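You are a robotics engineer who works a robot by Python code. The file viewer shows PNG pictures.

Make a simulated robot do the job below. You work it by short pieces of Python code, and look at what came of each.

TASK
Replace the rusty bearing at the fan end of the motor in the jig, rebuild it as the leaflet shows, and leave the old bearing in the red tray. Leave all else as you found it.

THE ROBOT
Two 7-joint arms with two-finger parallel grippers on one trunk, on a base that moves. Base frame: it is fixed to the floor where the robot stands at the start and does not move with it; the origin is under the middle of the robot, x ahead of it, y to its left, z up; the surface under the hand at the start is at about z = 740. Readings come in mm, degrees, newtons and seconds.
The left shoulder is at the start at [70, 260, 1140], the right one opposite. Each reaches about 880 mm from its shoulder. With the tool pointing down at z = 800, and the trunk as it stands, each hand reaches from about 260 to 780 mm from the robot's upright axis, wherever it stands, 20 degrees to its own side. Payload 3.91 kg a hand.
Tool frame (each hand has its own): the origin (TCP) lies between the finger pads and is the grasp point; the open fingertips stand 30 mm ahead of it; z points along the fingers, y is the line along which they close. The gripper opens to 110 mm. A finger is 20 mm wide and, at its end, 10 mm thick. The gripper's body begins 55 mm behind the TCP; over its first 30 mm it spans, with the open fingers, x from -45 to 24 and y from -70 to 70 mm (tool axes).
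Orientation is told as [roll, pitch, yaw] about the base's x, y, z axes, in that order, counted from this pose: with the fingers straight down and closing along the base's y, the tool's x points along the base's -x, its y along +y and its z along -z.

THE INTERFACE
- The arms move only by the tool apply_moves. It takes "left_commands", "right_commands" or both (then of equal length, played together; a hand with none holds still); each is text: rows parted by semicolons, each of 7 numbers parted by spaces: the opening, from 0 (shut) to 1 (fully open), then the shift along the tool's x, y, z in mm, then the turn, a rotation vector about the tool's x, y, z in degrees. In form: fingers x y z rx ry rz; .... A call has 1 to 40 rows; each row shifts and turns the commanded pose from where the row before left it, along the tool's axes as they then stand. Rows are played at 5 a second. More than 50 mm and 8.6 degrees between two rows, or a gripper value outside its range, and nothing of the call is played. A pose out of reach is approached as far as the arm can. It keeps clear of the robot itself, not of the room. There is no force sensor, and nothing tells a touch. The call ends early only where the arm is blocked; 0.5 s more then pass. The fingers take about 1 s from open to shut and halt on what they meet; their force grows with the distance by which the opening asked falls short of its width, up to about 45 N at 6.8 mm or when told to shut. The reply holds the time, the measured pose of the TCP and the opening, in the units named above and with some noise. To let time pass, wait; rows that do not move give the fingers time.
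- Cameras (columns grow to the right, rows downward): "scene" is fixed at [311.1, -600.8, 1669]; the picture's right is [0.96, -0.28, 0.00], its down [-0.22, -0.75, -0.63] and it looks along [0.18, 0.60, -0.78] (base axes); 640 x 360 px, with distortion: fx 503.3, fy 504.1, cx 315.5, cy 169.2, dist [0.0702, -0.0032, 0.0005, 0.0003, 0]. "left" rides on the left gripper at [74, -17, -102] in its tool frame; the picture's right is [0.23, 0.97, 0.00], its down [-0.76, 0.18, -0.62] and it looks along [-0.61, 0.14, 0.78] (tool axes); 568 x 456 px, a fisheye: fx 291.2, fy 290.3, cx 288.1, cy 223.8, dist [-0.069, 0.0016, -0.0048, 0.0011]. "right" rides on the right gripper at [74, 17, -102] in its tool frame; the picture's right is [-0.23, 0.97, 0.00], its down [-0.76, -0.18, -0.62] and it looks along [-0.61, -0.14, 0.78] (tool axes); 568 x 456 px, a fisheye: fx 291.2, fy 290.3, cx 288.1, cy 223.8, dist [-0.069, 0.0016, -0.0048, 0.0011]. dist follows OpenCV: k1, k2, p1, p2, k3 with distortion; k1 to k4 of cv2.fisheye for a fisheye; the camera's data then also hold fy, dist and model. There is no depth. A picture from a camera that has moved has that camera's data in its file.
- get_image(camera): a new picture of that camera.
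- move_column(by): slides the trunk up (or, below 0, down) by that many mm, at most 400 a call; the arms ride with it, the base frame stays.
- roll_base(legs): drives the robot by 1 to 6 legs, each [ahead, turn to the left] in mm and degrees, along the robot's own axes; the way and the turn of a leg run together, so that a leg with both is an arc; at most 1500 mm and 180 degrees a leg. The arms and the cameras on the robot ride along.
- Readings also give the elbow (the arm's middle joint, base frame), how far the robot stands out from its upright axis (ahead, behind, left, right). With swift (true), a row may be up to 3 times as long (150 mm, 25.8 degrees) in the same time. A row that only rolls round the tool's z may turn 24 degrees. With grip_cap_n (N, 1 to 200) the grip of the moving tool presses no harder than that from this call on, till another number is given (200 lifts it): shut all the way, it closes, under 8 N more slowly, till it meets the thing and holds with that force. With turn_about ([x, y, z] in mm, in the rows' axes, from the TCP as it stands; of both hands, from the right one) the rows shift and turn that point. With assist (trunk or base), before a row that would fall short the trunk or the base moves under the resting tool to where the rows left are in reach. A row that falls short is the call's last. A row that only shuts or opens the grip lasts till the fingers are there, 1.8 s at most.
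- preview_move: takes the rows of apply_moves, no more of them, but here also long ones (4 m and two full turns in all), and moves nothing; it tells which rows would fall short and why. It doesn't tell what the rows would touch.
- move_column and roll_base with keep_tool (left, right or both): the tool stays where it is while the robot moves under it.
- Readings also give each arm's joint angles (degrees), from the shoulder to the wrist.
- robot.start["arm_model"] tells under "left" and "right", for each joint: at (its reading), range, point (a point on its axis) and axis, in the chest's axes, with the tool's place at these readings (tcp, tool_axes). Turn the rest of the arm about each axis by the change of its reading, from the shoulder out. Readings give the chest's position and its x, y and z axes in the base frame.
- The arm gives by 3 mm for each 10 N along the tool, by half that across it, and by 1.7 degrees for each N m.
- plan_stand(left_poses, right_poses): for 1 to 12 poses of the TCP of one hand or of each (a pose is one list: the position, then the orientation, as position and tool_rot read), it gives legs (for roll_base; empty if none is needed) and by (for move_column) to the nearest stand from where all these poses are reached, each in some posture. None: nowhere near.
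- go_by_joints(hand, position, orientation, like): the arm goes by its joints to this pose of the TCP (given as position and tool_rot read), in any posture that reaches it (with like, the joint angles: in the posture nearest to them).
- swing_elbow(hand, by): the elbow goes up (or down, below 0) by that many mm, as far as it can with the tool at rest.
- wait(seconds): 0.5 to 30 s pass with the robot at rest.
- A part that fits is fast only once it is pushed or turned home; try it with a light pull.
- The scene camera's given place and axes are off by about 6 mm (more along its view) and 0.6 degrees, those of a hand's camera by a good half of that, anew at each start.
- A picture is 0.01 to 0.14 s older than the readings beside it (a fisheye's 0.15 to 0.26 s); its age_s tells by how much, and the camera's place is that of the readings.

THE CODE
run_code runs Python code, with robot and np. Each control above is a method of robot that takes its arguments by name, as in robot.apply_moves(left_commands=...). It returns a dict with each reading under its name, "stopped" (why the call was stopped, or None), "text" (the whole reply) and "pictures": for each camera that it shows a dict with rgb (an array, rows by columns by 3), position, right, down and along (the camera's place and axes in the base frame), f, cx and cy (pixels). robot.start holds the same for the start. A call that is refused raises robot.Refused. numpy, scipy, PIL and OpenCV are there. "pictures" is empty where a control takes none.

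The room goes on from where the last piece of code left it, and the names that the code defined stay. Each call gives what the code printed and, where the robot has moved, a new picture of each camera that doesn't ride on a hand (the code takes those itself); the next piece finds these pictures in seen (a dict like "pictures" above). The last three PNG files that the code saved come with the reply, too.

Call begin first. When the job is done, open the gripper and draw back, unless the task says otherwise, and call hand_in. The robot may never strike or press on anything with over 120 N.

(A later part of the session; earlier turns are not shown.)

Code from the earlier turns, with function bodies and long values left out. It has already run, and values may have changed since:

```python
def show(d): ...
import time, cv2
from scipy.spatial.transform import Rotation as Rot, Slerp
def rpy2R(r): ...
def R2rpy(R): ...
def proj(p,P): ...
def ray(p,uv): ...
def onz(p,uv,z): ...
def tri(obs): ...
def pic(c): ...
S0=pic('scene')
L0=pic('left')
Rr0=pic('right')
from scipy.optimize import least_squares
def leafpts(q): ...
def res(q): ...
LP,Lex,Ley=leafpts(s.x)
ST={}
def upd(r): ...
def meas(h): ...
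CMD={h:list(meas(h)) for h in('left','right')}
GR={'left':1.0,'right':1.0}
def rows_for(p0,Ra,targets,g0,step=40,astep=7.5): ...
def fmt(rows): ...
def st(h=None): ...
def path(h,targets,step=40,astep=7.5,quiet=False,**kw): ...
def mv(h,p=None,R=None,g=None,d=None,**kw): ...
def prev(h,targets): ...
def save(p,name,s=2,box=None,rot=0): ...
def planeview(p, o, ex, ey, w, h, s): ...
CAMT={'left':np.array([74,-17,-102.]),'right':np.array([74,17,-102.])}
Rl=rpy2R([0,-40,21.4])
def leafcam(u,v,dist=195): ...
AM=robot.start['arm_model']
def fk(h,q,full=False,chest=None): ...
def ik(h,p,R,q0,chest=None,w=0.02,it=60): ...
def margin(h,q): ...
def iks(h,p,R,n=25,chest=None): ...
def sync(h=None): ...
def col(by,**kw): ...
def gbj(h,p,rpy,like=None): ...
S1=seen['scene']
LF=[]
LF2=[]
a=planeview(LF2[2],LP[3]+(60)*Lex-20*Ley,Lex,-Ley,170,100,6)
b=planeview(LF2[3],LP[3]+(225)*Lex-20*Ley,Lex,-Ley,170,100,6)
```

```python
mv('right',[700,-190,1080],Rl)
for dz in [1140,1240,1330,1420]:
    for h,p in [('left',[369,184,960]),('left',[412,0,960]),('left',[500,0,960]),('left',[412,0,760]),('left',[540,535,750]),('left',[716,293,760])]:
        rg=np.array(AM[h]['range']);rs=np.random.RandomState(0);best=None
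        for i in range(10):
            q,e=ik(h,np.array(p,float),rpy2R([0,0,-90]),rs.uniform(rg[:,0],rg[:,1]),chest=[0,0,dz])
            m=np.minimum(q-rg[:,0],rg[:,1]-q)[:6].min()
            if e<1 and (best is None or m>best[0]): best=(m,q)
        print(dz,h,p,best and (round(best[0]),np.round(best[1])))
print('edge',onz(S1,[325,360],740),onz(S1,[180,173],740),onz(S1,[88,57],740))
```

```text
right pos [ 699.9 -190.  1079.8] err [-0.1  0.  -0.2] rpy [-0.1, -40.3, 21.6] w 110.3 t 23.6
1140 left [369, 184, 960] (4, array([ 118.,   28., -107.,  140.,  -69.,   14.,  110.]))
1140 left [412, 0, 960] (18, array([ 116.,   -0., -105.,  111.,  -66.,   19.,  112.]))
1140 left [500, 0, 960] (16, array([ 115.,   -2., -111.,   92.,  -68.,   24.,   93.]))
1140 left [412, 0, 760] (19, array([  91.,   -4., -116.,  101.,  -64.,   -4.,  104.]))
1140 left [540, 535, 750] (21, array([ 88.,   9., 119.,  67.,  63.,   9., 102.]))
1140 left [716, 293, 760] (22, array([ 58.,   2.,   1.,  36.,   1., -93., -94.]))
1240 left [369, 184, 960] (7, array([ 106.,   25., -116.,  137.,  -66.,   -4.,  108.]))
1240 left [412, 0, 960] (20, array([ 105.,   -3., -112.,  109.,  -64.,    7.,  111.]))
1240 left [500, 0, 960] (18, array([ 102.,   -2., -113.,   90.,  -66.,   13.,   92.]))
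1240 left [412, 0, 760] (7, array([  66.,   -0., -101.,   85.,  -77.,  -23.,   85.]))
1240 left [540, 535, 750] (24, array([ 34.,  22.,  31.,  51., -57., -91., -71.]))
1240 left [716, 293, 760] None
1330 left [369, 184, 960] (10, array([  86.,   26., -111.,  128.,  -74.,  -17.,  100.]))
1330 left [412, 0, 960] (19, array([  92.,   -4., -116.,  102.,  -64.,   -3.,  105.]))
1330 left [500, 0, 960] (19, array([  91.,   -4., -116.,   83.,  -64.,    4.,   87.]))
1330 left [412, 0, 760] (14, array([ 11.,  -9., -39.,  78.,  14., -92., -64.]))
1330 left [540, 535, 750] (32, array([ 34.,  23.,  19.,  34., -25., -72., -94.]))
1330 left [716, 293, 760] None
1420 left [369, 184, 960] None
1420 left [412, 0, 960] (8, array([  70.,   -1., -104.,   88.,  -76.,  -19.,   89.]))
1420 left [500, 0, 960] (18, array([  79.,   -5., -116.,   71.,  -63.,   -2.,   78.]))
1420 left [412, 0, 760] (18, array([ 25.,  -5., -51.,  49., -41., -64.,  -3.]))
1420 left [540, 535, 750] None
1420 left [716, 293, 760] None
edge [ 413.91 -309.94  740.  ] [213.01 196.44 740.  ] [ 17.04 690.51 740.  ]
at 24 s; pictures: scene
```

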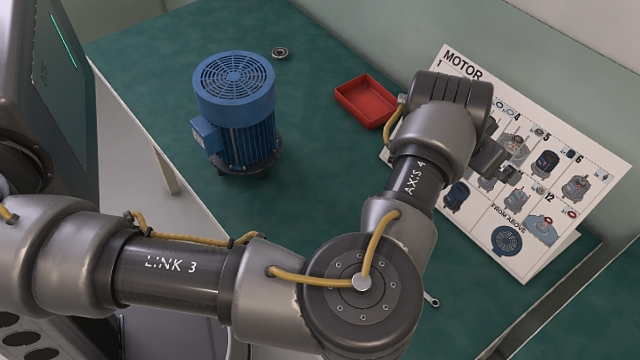

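```python
prev('right',[([540,-300,1080],[0,0,60])])
mv('right',[540,-300,1080],[0,0,60])
st()
r=upd(robot.roll_base(legs=[[0,22]]));print(r['text']);sync()
```

```text
every row is in reach
right pos [ 538.4 -299.2 1080.2] err [-1.6  0.8  0.2] rpy [0.1, -0.2, 59.8] w 110.3 t 25.7
left [387.9, 461.9, 1252.3] [0.0, 0.0, -0.1] w 110.1 j [-7.4, 138.2, 16.4, 111.9, -72.0, 45.2, 130.0] t 25.7
right [538.4, -299.2, 1080.2] [0.1, -0.2, 59.8] w 110.3 j [118.1, 35.9, -117.6, 99.3, -75.9, 20.5, 90.7] t 25.7
time_s: 28.0
left_position: [183.7, 573.7, 1253.0]
left_tool_rot: [0.0, 0.0, 22.3]
left_width: 110.1
left_joint angles: [-7.4, 138.3, 16.4, 111.9, -72.0, 45.3, 130.0]
left_elbow: [-65.8, 518.2, 1524.7]
right_position: [613.5, -73.1, 1079.1]
right_tool_rot: [0.0, 0.0, 82.0]
right_width: 110.3
right_joint angles: [118.1, 35.6, -117.5, 99.1, -76.3, 20.6, 90.7]
right_elbow: [509.6, -285.2, 1384.3]
trunk travel left (down, up): [-754.0, 186.0]
robot x, y, heading: [-2.2, 0.4, 22.2]
stands out: [605.0, 284.0, 587.0, 539.0]
chest position: [0.4, -0.1, 1244.8]
chest axes: [[0.9252, 0.3795, -0.0002], [-0.3795, 0.9252, 0.0005], [0.0004, -0.0004, 1.0]]
at 28 s; pictures: scene
```

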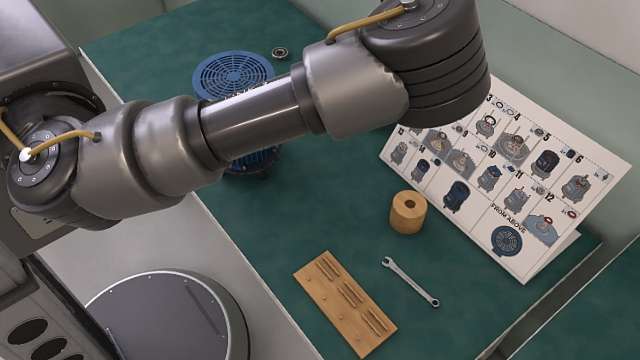

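```python
WA=21.6;RW=Rot.from_euler('z',WA,degrees=True).as_matrix()
def toW(v): return RW.T@np.array(v,float)
def picW(p):
    p=dict(p)
    for k in('position','right','down','along'): p[k]=toW(p[k])
    return p
def upd(r):
    for k,v in r.items():
        if k=='pictures': continue
        if k in('left_position','right_position','chest position','left_elbow','right_elbow'): v=toW(v)
        elif k in('left_tool_rot','right_tool_rot'): v=R2rpy(RW.T@rpy2R(v))
        elif k=='chest axes': v=np.array([toW(a) for a in v])
        ST[k]=v
    return r
def pic(c):
    r=robot.get_image(camera=c);p=picW(r['pictures'][c])
    if c!='scene': p['cmd']=(CMD[c][0].copy(),CMD[c][1].copy());p['hand']=c
    p['keys']=list(r.keys())
    return p
def gbj(h,p,rpy,like=None):
    R=rpy2R(rpy) if np.ndim(rpy)==1 else rpy
    kw={} if like is None else {'like':[float(v) for v in like]}
    r=upd(robot.go_by_joints(hand=h,position=[float(v) for v in RW@np.array(p,float)],orientation=[float(v) for v in R2rpy(RW@R)],**kw))
    if r['stopped']: print(r['text']);sync(h)
    else: CMD[h]=[np.array(p,float),R]
    st(h);return r
def wait(s=0.5): return upd(robot.wait(seconds=s))
def prev(h,targets):
    tg=[(np.array(p,float),(rpy2R(R) if np.ndim(R)==1 else R),GR[h]) for p,R in targets]
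    rows=rows_for(*CMD[h],tg,GR[h],step=150,astep=25)
    r=robot.preview_move(**{h+'_commands':fmt(rows)});print(r['text']);return r['text'].startswith('every')
S0=picW(S0);S1=picW(S1);L0=picW(L0);Rr0=picW(Rr0)
rs=[]
for i in range(8):
    wait(0.5);rs.append(np.r_[ST['left_position'],ST['left_tool_rot'],ST['right_position'],ST['right_tool_rot']])
print(np.array(rs));sync()
print(pic('right')['keys'])
for n,v in dict(motor=[369,184,1000],rack=[480,-210,740],wrench=[620,-212,740],block=[664,-84,816],tray=[717,293,740],bear=[541,535,745]).items(): print(n,toW(v))
prev('right',[([420,-380,930],[0,0,60])])
```

```text
[[ 381.95  466.23 1252.8     0.      0.      0.7   543.43 -293.46 1079.2    -0.1     0.     60.4 ]
 [ 382.46  466.14 1251.4     0.      0.      0.7   543.41 -293.24 1079.3    -0.1     0.     60.4 ]
 [ 382.36  466.18 1251.3     0.      0.      0.7   542.78 -293.2  1080.2    -0.1     0.     60.4 ]
 [ 382.46  466.14 1251.4     0.      0.      0.7   542.74 -293.29 1080.2    -0.1     0.     60.4 ]
 [ 382.46  466.14 1251.4     0.      0.      0.7   542.74 -293.29 1080.2    -0.1     0.     60.4 ]
 [ 382.46  466.14 1251.4     0.      0.      0.7   542.74 -293.29 1080.2    -0.1     0.     60.4 ]
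 [ 382.46  466.14 1251.4     0.      0.      0.7   542.74 -293.29 1080.2    -0.1     0.     60.4 ]
 [ 382.46  466.14 1251.4     0.      0.      0.7   542.74 -293.29 1080.2    -0.1     0.     60.4 ]]
['stopped', 'text', 'taken', 'pictures']
motor [ 410.82   35.24 1000.  ]
rack [ 368.99 -371.95  740.  ]
wrench [ 498.42 -425.35  740.  ]
block [ 586.45 -322.54  816.  ]
tray [774.51   8.48 740.  ]
bear [699.96 298.28 745.  ]
every row is in reach
at 32 s; pictures: scene
```

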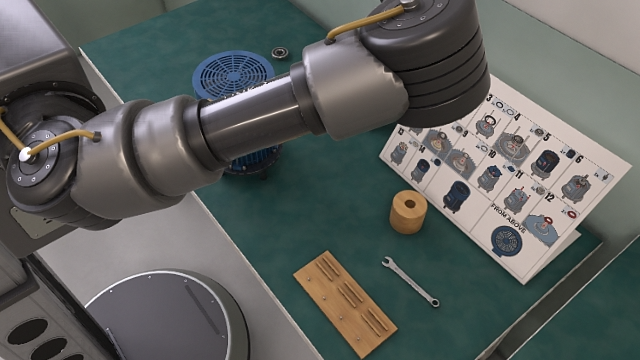

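```python
def shot(h,w=0.5):
    wait(w);p=pic(h);p['meas']=meas(h);return p
def top(p,c,z,w,hh=None,s=5):
    # top view, x up, y left
    hh=hh or w
    return planeview(p,[c[0]+hh/2,c[1]+w/2,z],[0,-1,0],[-1,0,0],w,hh,s)
RK=[]
for P,rp in [([420,-380,930],[0,0,60]),([400,-400,850],[0,0,90]),([490,-450,850],[0,0,90])]:
    mv('right',P,rp);RK.append(shot('right'))
for i,p in enumerate(RK): save(p,f'rk{i}.png')
```

```text
right pos [ 419.61 -378.55  930.2 ] err [-0.39  1.45  0.2 ] rpy [-0.1  0.  60. ] w 110.3 t 33.8
right pos [ 397.96 -400.1   850.2 ] err [-2.04 -0.1   0.2 ] rpy [ 0.2 -0.3 89.9] w 110.3 t 35.8
right pos [ 490.22 -450.39  849.3 ] err [ 0.22 -0.39 -0.7 ] rpy [ 0.5 -0.4 89.8] w 110.3 t 37.3
at 38 s; pictures: scene, rk0.png, rk1.png, rk2.png
```

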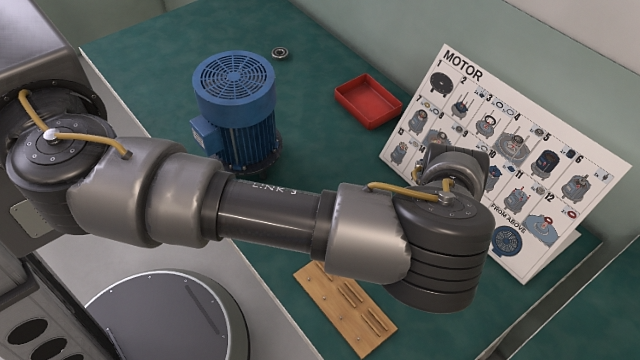

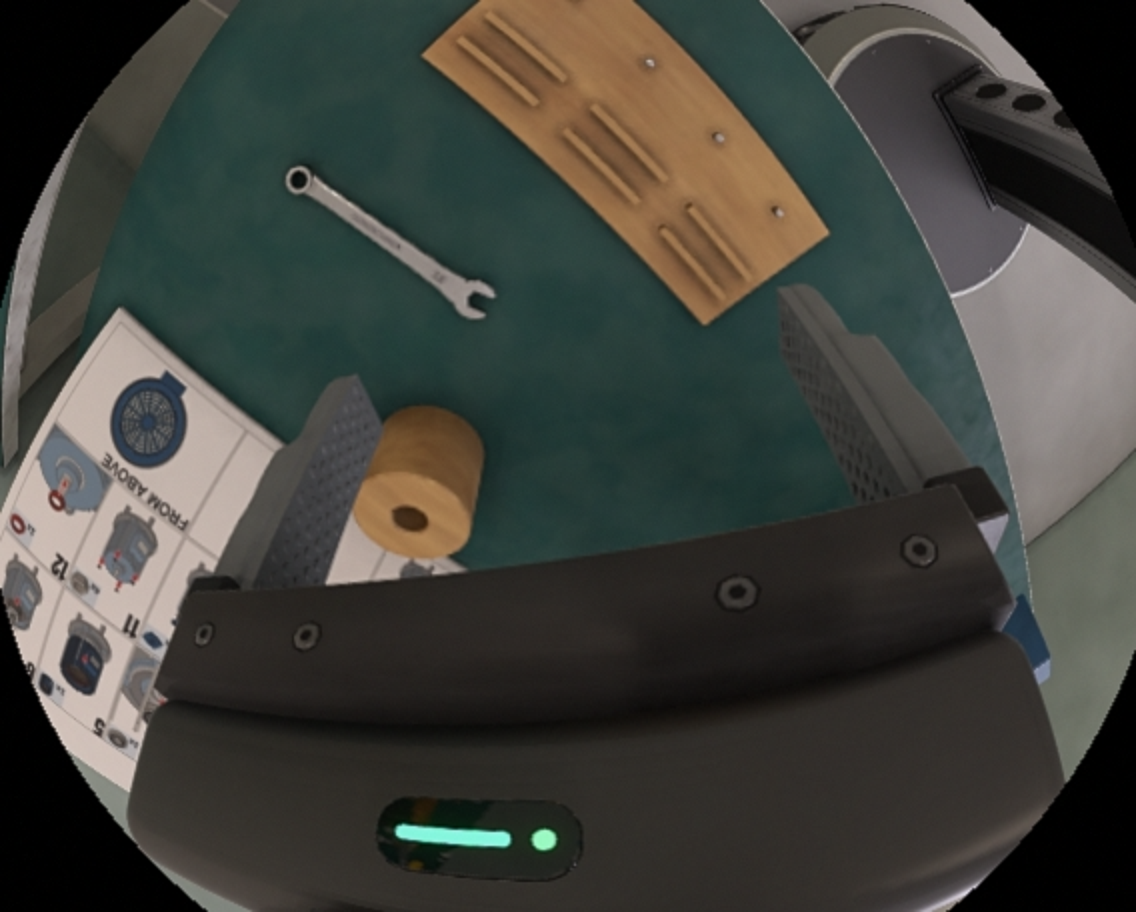

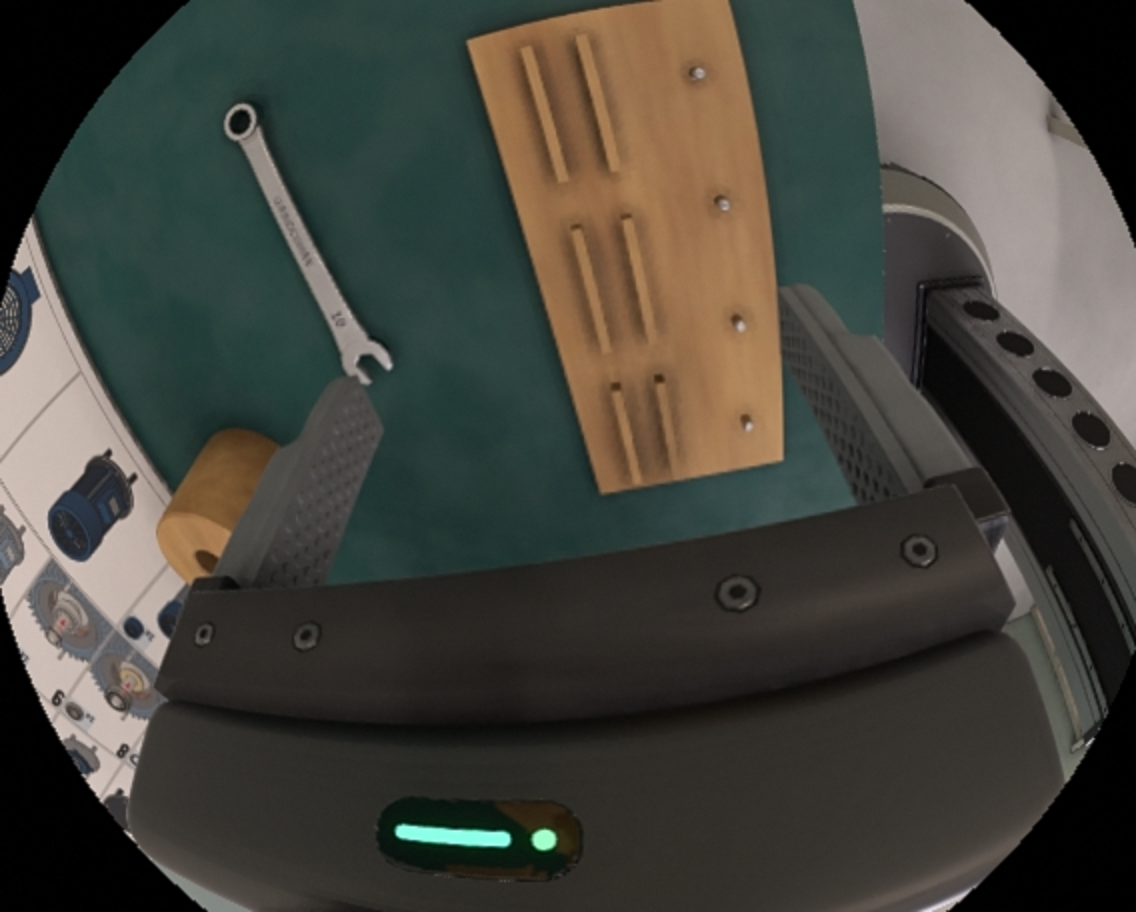

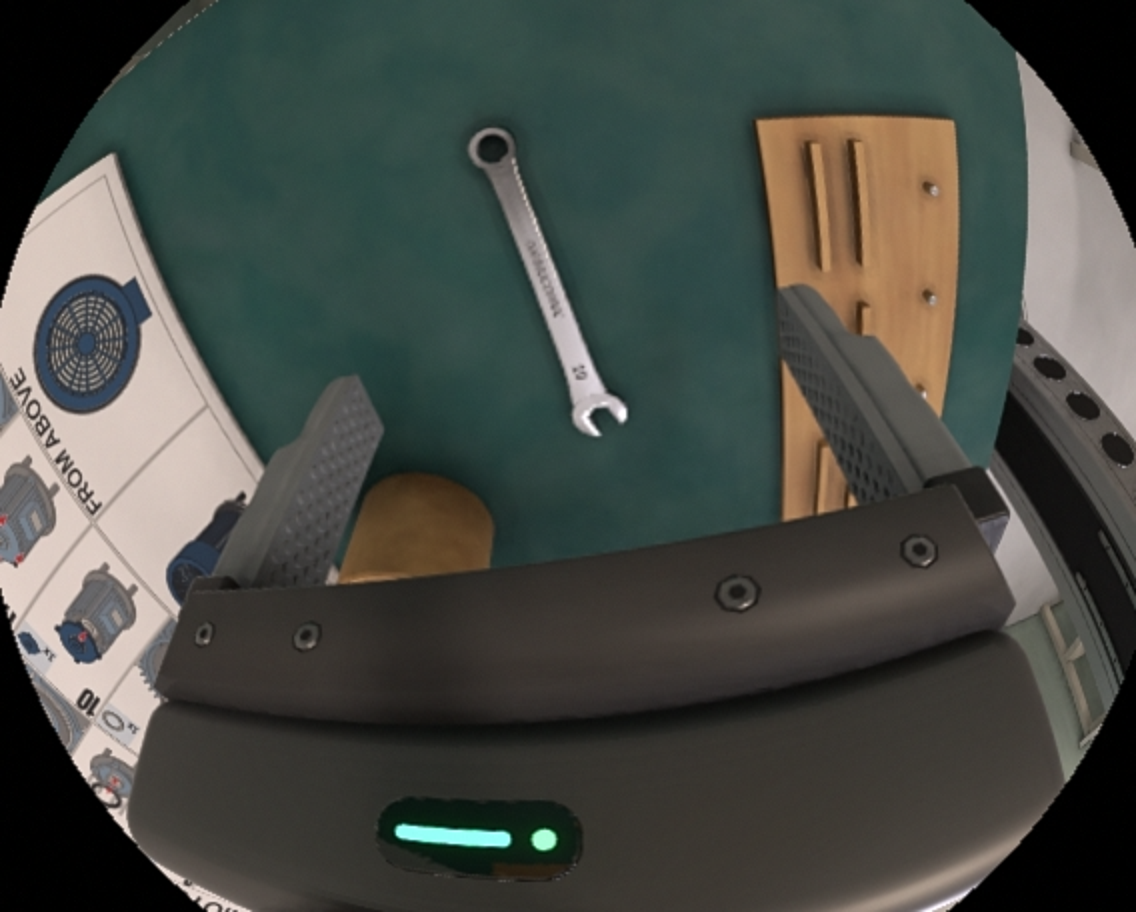

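```python
cal=[([400,-400,860],[0,0,130]),([390,-380,850],[0,0,180]),([390,-370,850],[0,0,230]),([400,-360,860],[0,0,275]),([400,-390,880],[0,0,200]),([390,-380,820],[0,0,140]),([380,-380,830],[0,20,90]),([400,-380,830],[0,-20,90]),([390,-380,830],[15,0,90]),([390,-380,830],[0,0,40]),([410,-390,850],[0,0,5])]
ok=prev('right',cal)
if ok:
    for P,rp in cal:
        mv('right',P,rp);RK.append(shot('right'))
    ims=[top(p,[420,-390],748,300,260,1.2) for p in RK[:12]]
    save(np.vstack([np.hstack(ims[i:i+4]) for i in (0,4,8)]),'cal.png',1)
```

```text
every row is in reach
right pos [ 399.11 -399.91  863.2 ] err [-0.89  0.09  3.2 ] rpy [  0.   -0.2 130. ] w 110.3 t 39.5
right pos [ 389.94 -379.07  850.5 ] err [-0.06  0.93  0.5 ] rpy [   0.1   -0.3 -179.8] w 110.3 t 41.8
right pos [ 389.81 -369.34  850.5 ] err [-0.19  0.66  0.5 ] rpy [  -0.3   -0.4 -129.8] w 110.3 t 44.1
right pos [ 398.42 -360.37  860.6 ] err [-1.58 -0.37  0.6 ] rpy [ -0.3  -0.1 -84.7] w 110.3 t 46.2
right pos [ 399.13 -389.27  881.2 ] err [-0.87  0.73  1.2 ] rpy [  -0.2   -0.3 -159.9] w 110.3 t 49.2
right pos [ 388.16 -379.22  820.9 ] err [-1.84  0.78  0.9 ] rpy [  0.2  -0.2 140.1] w 110.3 t 51.7
right pos [ 379.19 -380.94  832.2 ] err [-0.81 -0.94  2.2 ] rpy [-0.  19.9 90.2] w 110.3 t 54.2
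right pos [ 399.89 -378.92  830.2 ] err [-0.11  1.08  0.2 ] rpy [  0.3 -20.   90. ] w 110.3 t 56.4
right pos [ 388.61 -380.26  830.8 ] err [-1.39 -0.26  0.8 ] rpy [15.1 -0.1 89.9] w 110.3 t 58.2
right pos [ 389.81 -379.66  830.6 ] err [-0.19  0.34  0.6 ] rpy [-0.1  0.  39.8] w 110.3 t 60.5
right pos [ 410.19 -391.49  851.1 ] err [ 0.19 -1.49  1.1 ] rpy [0.1 0.1 5. ] w 110.3 t 62.4
at 63 s; pictures: scene, cal.png
```

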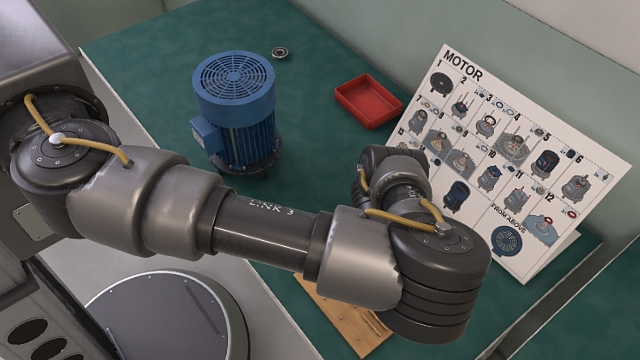

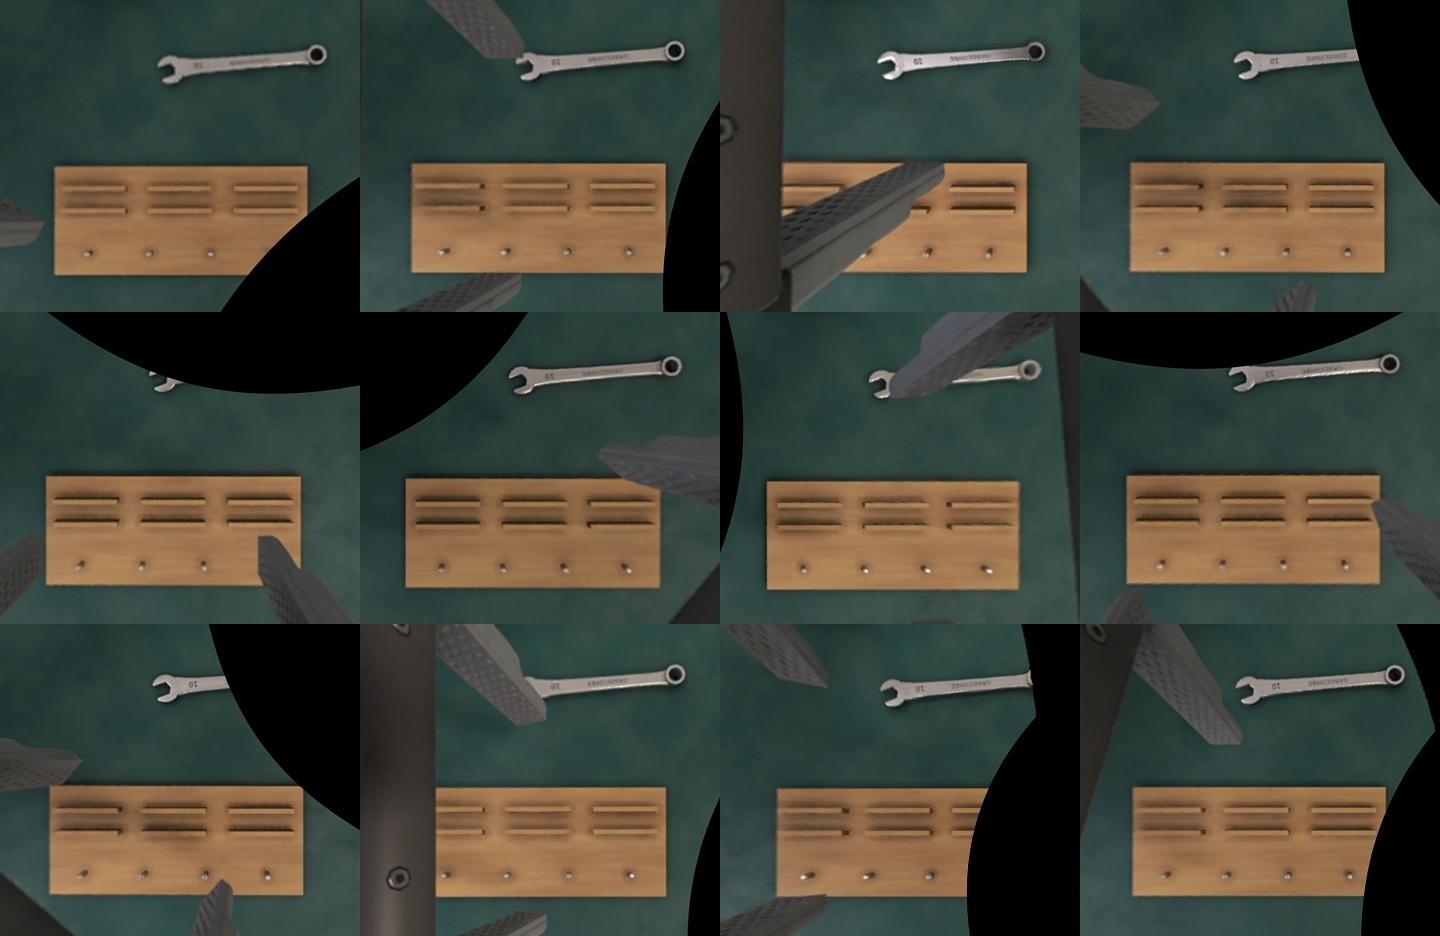

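```python
from scipy import ndimage as ndi
def samp(p,P,ch=None):
    uv=proj(p,P.reshape(-1,3));a=p['rgb'].astype(np.float32)
    out=np.stack([ndi.map_coordinates(a[...,c],[uv[:,1],uv[:,0]],order=1,cval=0) for c in range(3)],-1)
    return out.reshape(*P.shape[:-1],3),uv.reshape(*P.shape[:-1],2)
# rack edges: x=412 (far), x=322 (near), y=-282 (left), y=-494 (right)
EO=[];PO=[]
t=np.arange(-9,9.01,0.2)
for i,p in enumerate(RK):
    for e,(a,b,n) in enumerate([((412,-292),(412,-484),(1,0)),((322,-292),(322,-484),(-1,0)),((332,-282),(402,-282),(0,1)),((332,-494),(402,-494),(0,-1))]):
        a=np.array(a,float);b=np.array(b,float);n=np.array(n,float)
        for s_ in np.linspace(0,1,24 if e<2 else 12):
            c=a+(b-a)*s_;P=np.c_[c+t[:,None]*n,np.full(len(t),748)]
            v,uv=samp(p,P)
            if v[:5,0].mean()<110 or v[:5,0].mean()<v[:5,2].mean()*1.6 or not(v[-5:,1].mean()>v[-5:,0].mean()*1.4 and v[-5:,1].mean()>25): continue
            g=-ndi.gaussian_filter1d(v[:,0],2,order=1);k=g.argmax()
            if k<10 or k>len(t)-10: continue
            w=np.clip(g[k-8:k+9]-0.5*g[k],0,None);kk=(w*np.arange(k-8,k+9)).sum()/w.sum()
            EO.append((i,e,proj(p,np.r_[c+(t[0]+0.2*kk)*n,748])[0]))
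    for j,y in enumerate([-311,-362,-413,-464]):
        im=top(p,[339,y],752,24,24,5).astype(float)
        if (im[...,0]>im[...,2]*1.5).mean()<0.85 or im[...,0].min()<5: continue
        b=ndi.gaussian_filter(im[...,2],2);m=np.clip(b-(np.median(b)+0.6*(b.max()-np.median(b))),0,None)
        if b.max()-np.median(b)<20: continue
        cy,cx=ndi.center_of_mass(m)
        PO.append((i,j,proj(p,[339+12-(cy+.5)/5,y+12-(cx+.5)/5,752])[0]))
print(len(EO),len(PO))
def recal(p,c):
    # c: 3 shift in camera axes, 3 rotvec deg in camera axes
    A=np.c_[p['right'],p['down'],p['along']];u,_,vt=np.linalg.svd(A);A=u@vt
    q=dict(p);q['position']=p['position']+A@c[:3];B=A@Rot.from_rotvec(np.radians(c[3:6])).as_matrix()
    q['right'],q['down'],q['along']=B.T
    return q
EI=np.array([o[0] for o in EO]);EE=np.array([o[1] for o in EO]);EU=np.array([o[2] for o in EO])
def resid(x,split=False):
    c=x[:6];z,a,x1,x0,y1,y0=x[6:12];pg=x[12:24].reshape(4,3)
    ex=np.array([np.cos(a),np.sin(a)]);ey=np.array([-np.sin(a),np.cos(a)])
    out=[];per=[]
    for i,p in enumerate(RK):
        q=recal(p,c);m=EI==i
        P=np.atleast_2d(onz(q,EU[m],z))[:,:2]-[367,-388];e=EE[m]
        r=np.where(e<2,P@ex,P@ey)-np.array([x1,x0,y1,y0])[e]
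        r2=[(proj(q,pg[j])[0]-uv) for ii,j,uv in PO if ii==i]
        out+= [r*0.7]+r2; per.append(([r[e==k].mean() if (e==k).any() else np.nan for k in range(4)],np.array(r2).ravel()))
    return per if split else np.concatenate(out)
x0=np.r_[np.zeros(6),748,0,45,-45,106,-106,np.array([[339,y,752] for y in [-311,-362,-413,-464]]).ravel()]
s=least_squares(resid,x0,loss='soft_l1',f_scale=0.5,x_scale='jac');print(s.x,np.std(s.fun))
for a,b in resid(s.x,True): print(np.array(a),b)
```

```text
613 50
[   2.96   -0.03    2.98   -0.06    0.03   -0.32  745.66    0.01   44.27  -46.43  106.74 -104.78  338.16 -311.64  752.33  338.39 -361.95  752.52  338.31
 -412.5   751.72  338.5  -463.09  751.49] 0.6026844983566779
[-0.19  0.01 -1.35 -0.48] [0.3  0.64 0.35 0.61 0.59 0.45]
[ 0.32 -0.12  0.72  0.52] [ 0.03 -0.91 -0.04 -1.06 -0.16 -2.01 -0.24 -1.39]
[ 0.5   0.4    nan -0.84] [0.6  0.78 0.37 0.32]
[-0.32 -0.54  0.13 -0.36] [-0.09 -0.25 -0.29 -0.15 -0.08 -0.72 -0.6  -0.73]
[-0.87 -0.87  0.86   nan] [ 1.33 -1.05  0.91 -0.93  0.04 -0.95]
[-0.13 -0.36 -0.18   nan] [ 0.23 -0.3  -0.21 -0.39 -0.11 -0.46 -0.26 -0.86]
[-0.03  0.47 -0.4   0.75] [-0.49 -0.42 -0.56 -0.21 -0.63  0.12 -0.17  0.28]
[ 0.78  1.01 -0.42   nan] [-0.15  0.89  0.24  0.9  -0.1   0.92 -0.23  0.72]
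[0.41 0.53 0.14  nan] [ 0.72  0.14  1.85 -0.15  1.21 -0.44  0.19  0.09]
[-0.09 -0.13   nan -0.37] [0.   0.57 0.19 0.46 0.6  0.51]
[-0.14 -0.08 -1.93   nan] [-0.02  1.09  0.05  1.26 -0.06  0.51]
[ 0.2  -0.1   0.71   nan] [-0.28 -0.29 -0.09 -1.32 -0.44 -1.88 -0.36 -0.83]
[ 0.23 -0.05 -2.78 -3.45] [2.37 2.09 2.93 2.23 4.22 1.71 4.59 1.04]
[-0.45  0.18  0.38  1.42] [-1.    0.12 -1.28  0.26 -1.45 -0.04 -1.63  0.07]
at 63 s; pictures: none, as the robot has not moved
```

```python
for p in RK:
    P,R=p['meas'];print(R.T@(p['position']-P),R.T@p['along']*100,R.T@p['right']*100,P-p['cmd'][0],p['age_s'])
CALR=s.x[:6].copy();rackfit=s.x.copy()
def rackoff(p):
    q=recal(p,CALR);im=top(q,[367,-388],745.7,260,130,3)
    return im
ims=[]
mv('right',[380,-380,830],[15,0,90]);
mv('right',[390,-380,830],[0,0,40]);
for k in range(6):
    p=shot('right',0.5);ims.append(rackoff(p));print(p['meas'][0],p['position'],ST['right_joint angles'],ST['chest position'])
ref=ims[-1][...,0].astype(np.float32)
for im in ims: print(np.array(cv2.phaseCorrelate(ref,im[...,0].astype(np.float32))[0])/3)
```

```text
[  74.87   17.88 -101.4 ] [-60.78 -14.28  78.11] [-22.72  97.39   0.11] [-0.94  1.13  0.3 ] 0.186
[  72.37   17.12 -102.82] [-60.52 -14.25  78.32] [-22.78  97.37   0.11] [-2.02 -0.32  0.2 ] 0.208
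[  74.67   17.66 -101.57] [-60.85 -14.16  78.08] [-22.83  97.35  -0.12] [-0.05 -0.28 -0.7 ] 0.195
[  72.92   18.59 -101.26] [-60.74 -14.24  78.15] [-22.88  97.34  -0.05] [-0.83 -0.04  3.2 ] 0.2
[  72.07   17.95 -103.39] [-60.88 -14.17  78.05] [-22.79  97.37  -0.09] [0.09 1.31 0.3 ] 0.206
[  72.98   16.88 -102.7 ] [-60.81 -14.07  78.13] [-22.73  97.38  -0.15] [-0.04  0.5   0.6 ] 0.211
[  73.32   17.21 -101.72] [-60.56 -14.11  78.32] [-22.86  97.35  -0.14] [-1.49 -0.41  0.6 ] 0.216
[  72.9    17.79 -101.65] [-60.74 -14.08  78.18] [-22.76  97.37  -0.14] [-0.81  0.6   1.1 ] 0.19
[  73.95   17.39 -101.8 ] [-60.63 -14.38  78.21] [-22.91  97.35   0.14] [-1.88  0.15  1.1 ] 0.196
[  73.09   18.46 -100.84] [-60.74 -14.07  78.18] [-22.66  97.39  -0.08] [-0.57 -0.61  2.6 ] 0.202
[  74.85   18.46 -103.33] [-60.64 -14.18  78.25] [-22.82  97.36  -0.03] [-0.16  0.67 -0.2 ] 0.208
[  73.42   18.15 -102.76] [-60.71 -14.06  78.21] [-22.85  97.35  -0.24] [-0.82 -0.16  0.9 ] 0.212
[  76.58   16.56 -102.6 ] [-60.69 -14.25  78.19] [-22.73  97.38   0.09] [-0.23  0.25  0.5 ] 0.218
[  74.43   19.36 -101.37] [-60.91 -14.21  78.03] [-22.72  97.39  -0.02] [-0.69 -0.71  0.3 ] 0.189
right pos [ 378.53 -381.    830.8 ] err [-1.47 -1.    0.8 ] rpy [15.2  0.2 90.1] w 110.3 t 65.8
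right pos [ 390.72 -379.27  830.7 ] err [0.72 0.73 0.7 ] rpy [ 0.1  0.2 40. ] w 110.3 t 67.7
[ 390.63 -379.23  830.7 ] [ 320.53 -416.11  933.5 ] [86.3, 57.9, -119.8, 117.7, -61.1, -16.2, 106.6] [   0.8    -0.42 1242.3 ]
[ 390.63 -379.23  830.8 ] [ 320.53 -416.11  933.5 ] [86.3, 57.9, -119.8, 117.7, -61.1, -16.2, 106.5] [   0.8    -0.42 1242.3 ]
[ 390.63 -379.23  830.8 ] [ 320.53 -416.11  933.5 ] [86.3, 57.9, -119.8, 117.7, -61.1, -16.2, 106.5] [   0.8    -0.42 1242.3 ]
[ 390.63 -379.23  830.8 ] [ 320.53 -416.11  933.5 ] [86.3, 57.9, -119.8, 117.7, -61.1, -16.2, 106.5] [   0.8    -0.42 1242.3 ]
[ 390.63 -379.23  830.8 ] [ 320.53 -416.11  933.5 ] [86.3, 57.9, -119.8, 117.7, -61.1, -16.2, 106.5] [   0.8    -0.42 1242.3 ]
[ 390.63 -379.23  830.8 ] [ 320.53 -416.11  933.5 ] [86.3, 57.9, -119.8, 117.7, -61.1, -16.2, 106.5] [   0.8    -0.42 1242.3 ]
[ 0.05 -0.02]
[ 0.01 -0.03]
[ 0.   -0.01]
[0. 0.]
[0.01 0.  ]
[0. 0.]
at 71 s; pictures: scene
```

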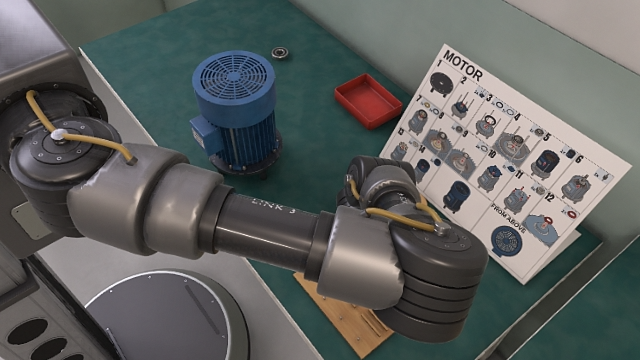

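```python
def nomaxes(h):
    sg=1 if h=='right' else -1
    al=np.array([-0.6074,-0.1418*sg,0.7816]);ri=np.array([-0.2277*sg,0.9737,0.]);ri-=al*(al@ri);al/=np.linalg.norm(al);ri/=np.linalg.norm(ri)
    return np.c_[ri,np.cross(al,ri),al]
def withpose(p,pose,h=None):
    h=h or p['hand'];q=dict(p);P,R=pose;q['position']=P+R@CAMT[h];q['right'],q['down'],q['along']=(R@nomaxes(h)).T
    return q
RKraw=list(RK)
for nm in ['cmd','meas','avg']:
    if nm=='avg':
        RK=[]
        for p in RKraw:
            q=withpose(p,p['meas']);q['position']=(q['position']+p['position'])/2;RK.append(q)
    else: RK=[withpose(p,p[nm]) for p in RKraw]
    s=least_squares(resid,x0,loss='soft_l1',f_scale=0.5,x_scale='jac');print(nm,s.x,np.std(s.fun))
    if nm=='cmd':
        sc=s
        for a,b in resid(s.x,True): print(np.array(a),b)
```

```text
cmd [   4.08   -1.06    3.93   -0.42   -0.15   -0.29  745.5     0.     45.95  -43.96  105.82 -104.12  340.52 -311.88  751.76  340.68 -361.84  752.05  340.68
 -412.    751.99  340.72 -462.24  751.52] 0.28900644407878556
[ 0.44 -0.01  0.61  0.3 ] [-0.35 -0.39 -0.09 -0.15  0.32  0.02]
[0.45 0.1  0.12 0.  ] [-0.12  0.04  0.09  0.26  0.35 -0.17  0.65  0.09]
[-0.45 -0.44   nan -0.37] [-0.07  0.72 -0.19  0.17]
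[ 0.31  0.66 -0.64  0.15] [0.43 0.74 0.33 0.99 0.72 0.68 0.57 0.25]
[-0.72 -0.54  0.3    nan] [ 0.62 -0.71  0.11 -0.45 -0.51 -0.17]
[-0.41 -0.38 -0.3    nan] [-0.09 -0.61 -0.37 -0.66  0.02 -0.34  0.03 -0.81]
[ 0.04  0.36  0.27 -0.06] [-0.44 -0.05 -0.29 -0.18 -0.19  0.15  0.37 -0.14]
[0.6  0.57 0.05  nan] [ 0.01  0.55  0.27  0.5  -0.1   0.68 -0.16  0.35]
[0.02 0.09 0.58  nan] [ 0.15 -0.26  1.17 -0.24  0.68 -0.06  0.09  0.17]
[-0.4  -0.18   nan  0.61] [-0.13  0.11 -0.49 -0.07 -0.49 -0.38]
[-0.37 -0.24  0.22   nan] [-0.24 -0.11 -0.37  0.04 -0.69 -0.42]
[-0.16  0.12 -0.16   nan] [ 0.08  0.57  0.19 -0.41 -0.21 -0.99 -0.48 -0.67]
[ 0.21 -0.1  -0.23 -0.24] [ 0.03  0.47 -0.15  0.47  0.43  0.43  0.68  0.01]
[-0.14  0.07 -0.13  0.14] [-0.02 -0.16  0.09  0.12  0.08  0.15 -0.09  0.23]
meas [   3.83   -0.46    3.52   -0.24   -0.02   -0.23  746.39    0.     44.79  -45.32  106.23 -104.35  339.17 -311.77  752.76  339.45 -361.81  753.14  339.6
 -411.99  753.2   339.59 -462.42  753.15] 0.4679194976627141
avg [   3.4    -0.57    4.26   -0.12    0.03   -0.32  745.71    0.01   44.4   -45.65  106.16 -104.38  338.62 -311.92  752.14  339.06 -361.96  752.51  339.16
 -412.11  752.3   339.27 -462.5   752.23] 0.3976125005224922
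at 71 s; pictures: none, as the robot has not moved
```

```python
RK=[withpose(p,p['cmd']) for p in RKraw]
CAL={'right':sc.x[:6].copy(),'left':np.zeros(6)};rackfit=sc.x.copy()
def fix(p): return recal(withpose(p,p['cmd']),CAL[p['hand']])
def shot(h,w=0.5):
    if w: wait(w)
    p=pic(h);p['meas']=meas(h);p['rawpos']=p['position'];return fix(p)
mv('right',[420,-330,900],[0,0,90])
mv('right',[420,-250,1080],[0,0,90])
o=iks('left',[430,330,1130],[0,0,-90])
```

```text
right pos [ 419.68 -330.29  901.6 ] err [-0.32 -0.29  1.6 ] rpy [ 0.2  0.1 90.2] w 110.3 t 72.6
right pos [ 420.9  -249.25 1080.6 ] err [0.9  0.75 0.6 ] rpy [ 0.3  0.  89.9] w 110.3 t 74.3
[ 132.   47. -117.  124.  -79.   26.   72.] m 5 elbow [ 281.  520. 1417.]
[-32. 143.  34. 124. -55.  28.  73.] m 4 elbow [ 254.  475. 1492.]
at 74 s; pictures: scene
```

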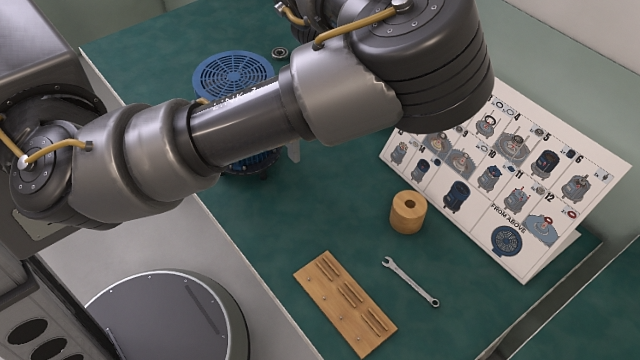

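```python
o=iks('left',[470,300,1120],[0,-15,-90])
gbj('left',[470,300,1120],[0,-15,-90],like=[125,40,-110,115,-75,20,80])
print(ST['chest position'])
```

```text
[-38. 139.  35. 116. -44.  32.  71.] m 8 elbow [ 268.  495. 1461.]
[134. -16. 130. 115.  67.  29.  94.] m 7 elbow [ 349.  183. 1484.]
[ 118.   51. -103.  114.  -77.   27.   65.] m 7 elbow [ 297.  539. 1358.]
left [ 470.5   300.07 1120.1 ] [  0.2 -15.1 -89.9] w 110.1 j [125.7, 49.7, -114.9, 114.2, -68.9, 28.3, 66.5] t 79.2
[  -1.09   -0.86 1239.7 ]
at 79 s; pictures: scene
```

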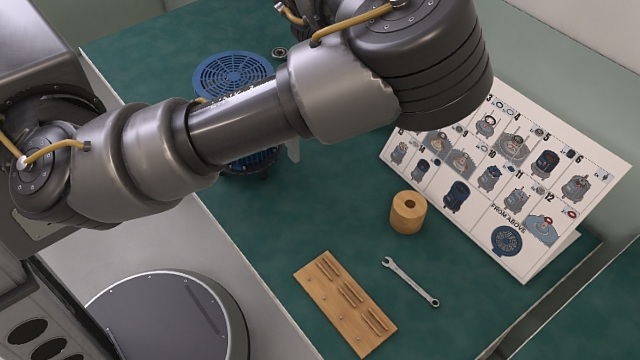

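```python
mv('right',[420,-330,1080])
cal=[([420,60,1090],[0,0,-90]),([420,50,1080],[0,0,-40]),([420,35,1080],[0,0,-140]),([410,35,1080],[0,0,-190]),([410,35,1080],[0,0,-240]),([410,35,1080],[0,0,-290]),([410,35,1130],[0,0,-180]),([410,45,1075],[0,-25,-90]),([410,45,1075],[0,12,-90]),([410,45,1085],[18,0,-90]),([410,45,1085],[-18,0,-90])]
ok=prev('left',cal)
CW=[]
if ok:
    for P,rp in cal:
        mv('left',P,rp);CW.append(shot('left'))
    ims=[top(p,[411,35],1000,180,180,2) for p in CW[:12]];ims+=[ims[0]*0]*(12-len(ims))
    save(np.vstack([np.hstack(ims[i:i+4]) for i in (0,4,8)]),'cal.png',1)
    save(CW[0],'a.png')
```

```text
right pos [ 419.66 -328.99 1080.5 ] err [-0.34  1.01  0.5 ] rpy [ 0.3 -0.1 90. ] w 110.3 t 80.1
every row is in reach
left pos [ 420.34   59.01 1089.8 ] err [ 0.34 -0.99 -0.2 ] rpy [ -0.1   0.  -90.1] w 110.1 t 82.8
left pos [ 421.79   49.08 1081.1 ] err [ 1.79 -0.92  1.1 ] rpy [  0.   0. -40.] w 110.1 t 85.1
left pos [ 420.05   34.92 1079.5 ] err [ 0.05 -0.08 -0.5 ] rpy [  -0.1    0.  -139.9] w 110.1 t 89.4
left pos [ 409.84   35.2  1080.  ] err [-0.16  0.2   0.  ] rpy [ -0.1   0.  169.7] w 110.1 t 91.7
left pos [ 409.58   35.09 1079.5 ] err [-0.42  0.09 -0.5 ] rpy [ -0.1   0.  120. ] w 110.1 t 94.1
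left pos [ 409.54   35.   1080.3 ] err [-0.46 -0.    0.3 ] rpy [ 0.1  0.  70. ] w 110.1 t 96.4
left pos [ 410.23   34.83 1130.  ] err [ 0.23 -0.17  0.  ] rpy [   0.2    0.1 -179.7] w 110.1 t 100.3
left pos [ 409.65   45.6  1074.3 ] err [-0.35  0.6  -0.7 ] rpy [ -0.1 -25.2 -89.9] w 110.1 t 103.9
left pos [ 409.7    43.54 1075.6 ] err [-0.3  -1.46  0.6 ] rpy [  0.   11.8 -90. ] w 110.1 t 105.9
left pos [ 410.26   46.33 1084.5 ] err [ 0.26  1.33 -0.5 ] rpy [ 18.1   0.  -89.9] w 110.1 t 107.5
left pos [ 409.77   44.26 1086.8 ] err [-0.23 -0.74  1.8 ] rpy [-18.2  -0.1 -90. ] w 110.1 t 109.7
at 110 s; pictures: scene, cal.png, a.png
```

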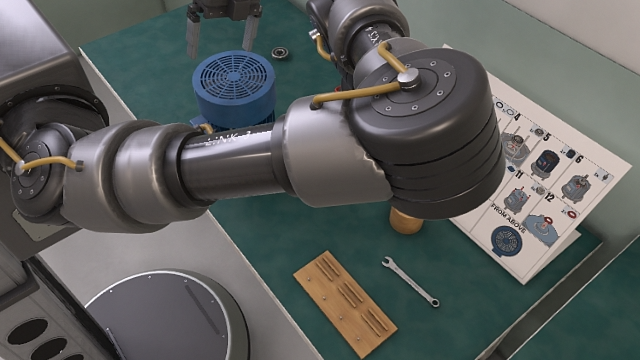

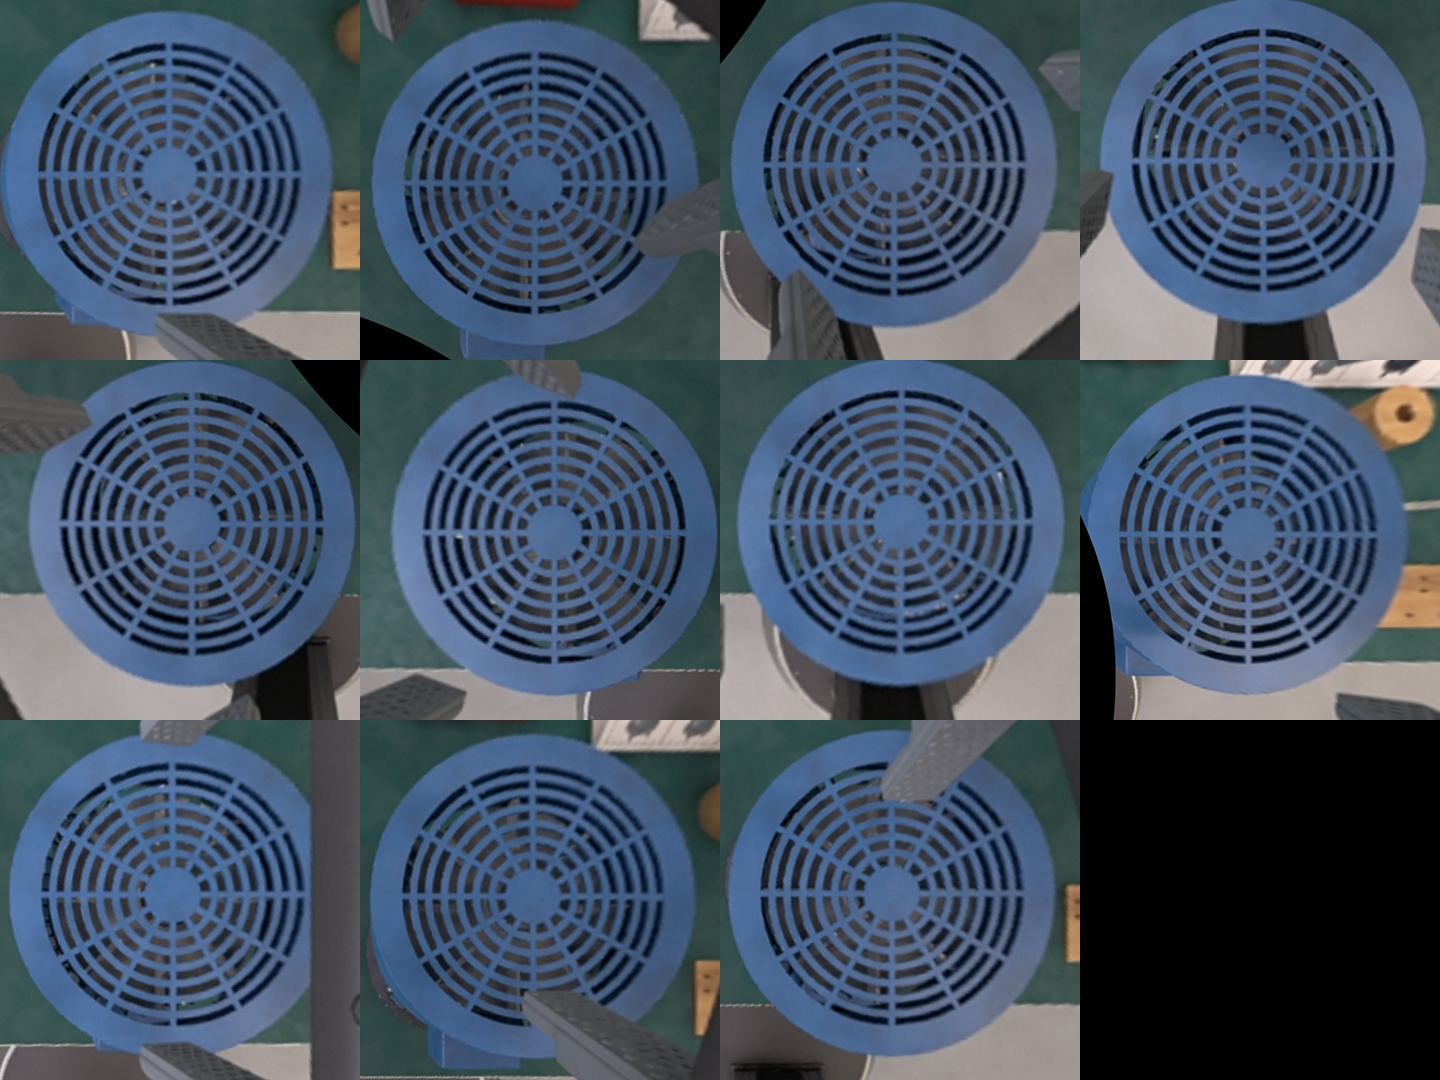

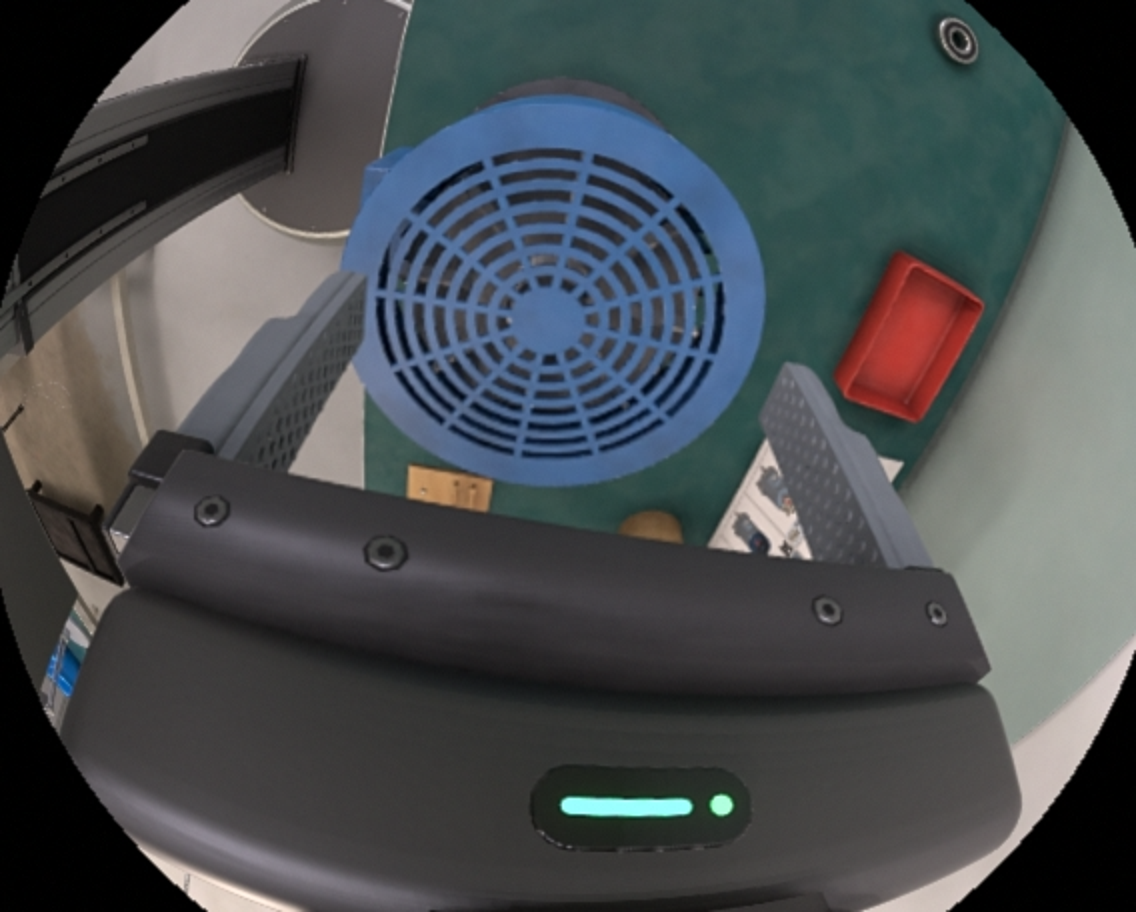

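```python
mv('left',[430,360,1100],[0,0,-90])
cal=[([420,10,1090],[0,0,90]),([420,20,1080],[0,0,40]),([420,35,1080],[0,0,140]),([410,35,1080],[0,0,190]),([410,35,1080],[0,0,240]),([410,35,1080],[0,0,290]),([410,35,1130],[0,0,180]),([410,25,1075],[0,-25,90]),([410,25,1075],[0,12,90]),([410,25,1085],[18,0,90]),([410,25,1085],[-18,0,90])]
ok=prev('right',cal)
CWR=[]
if ok:
    for P,rp in cal:
        mv('right',P,rp,quiet=True);CWR.append(shot('right'))
    ims=[top(p,[411,35],1000,180,180,2) for p in CWR[:12]];ims+=[ims[0]*0]*(12-len(ims))
    save(np.vstack([np.hstack(ims[i:i+4]) for i in (0,4,8)]),'cal.png',1)
    print(np.mean([p['meas'][0]-p['cmd'][0] for p in CWR],0),np.mean([p['meas'][0]-p['cmd'][0] for p in CW],0))
```

```text
left pos [ 429.89  362.39 1099.1 ] err [-0.11  2.39 -0.9 ] rpy [ -0.1  -0.2 -90.1] w 110.1 t 112.2
every row is in reach
[-0.1   0.31  0.59] [ 0.2  -0.25  0.13]
at 143 s; pictures: scene, cal.png
```

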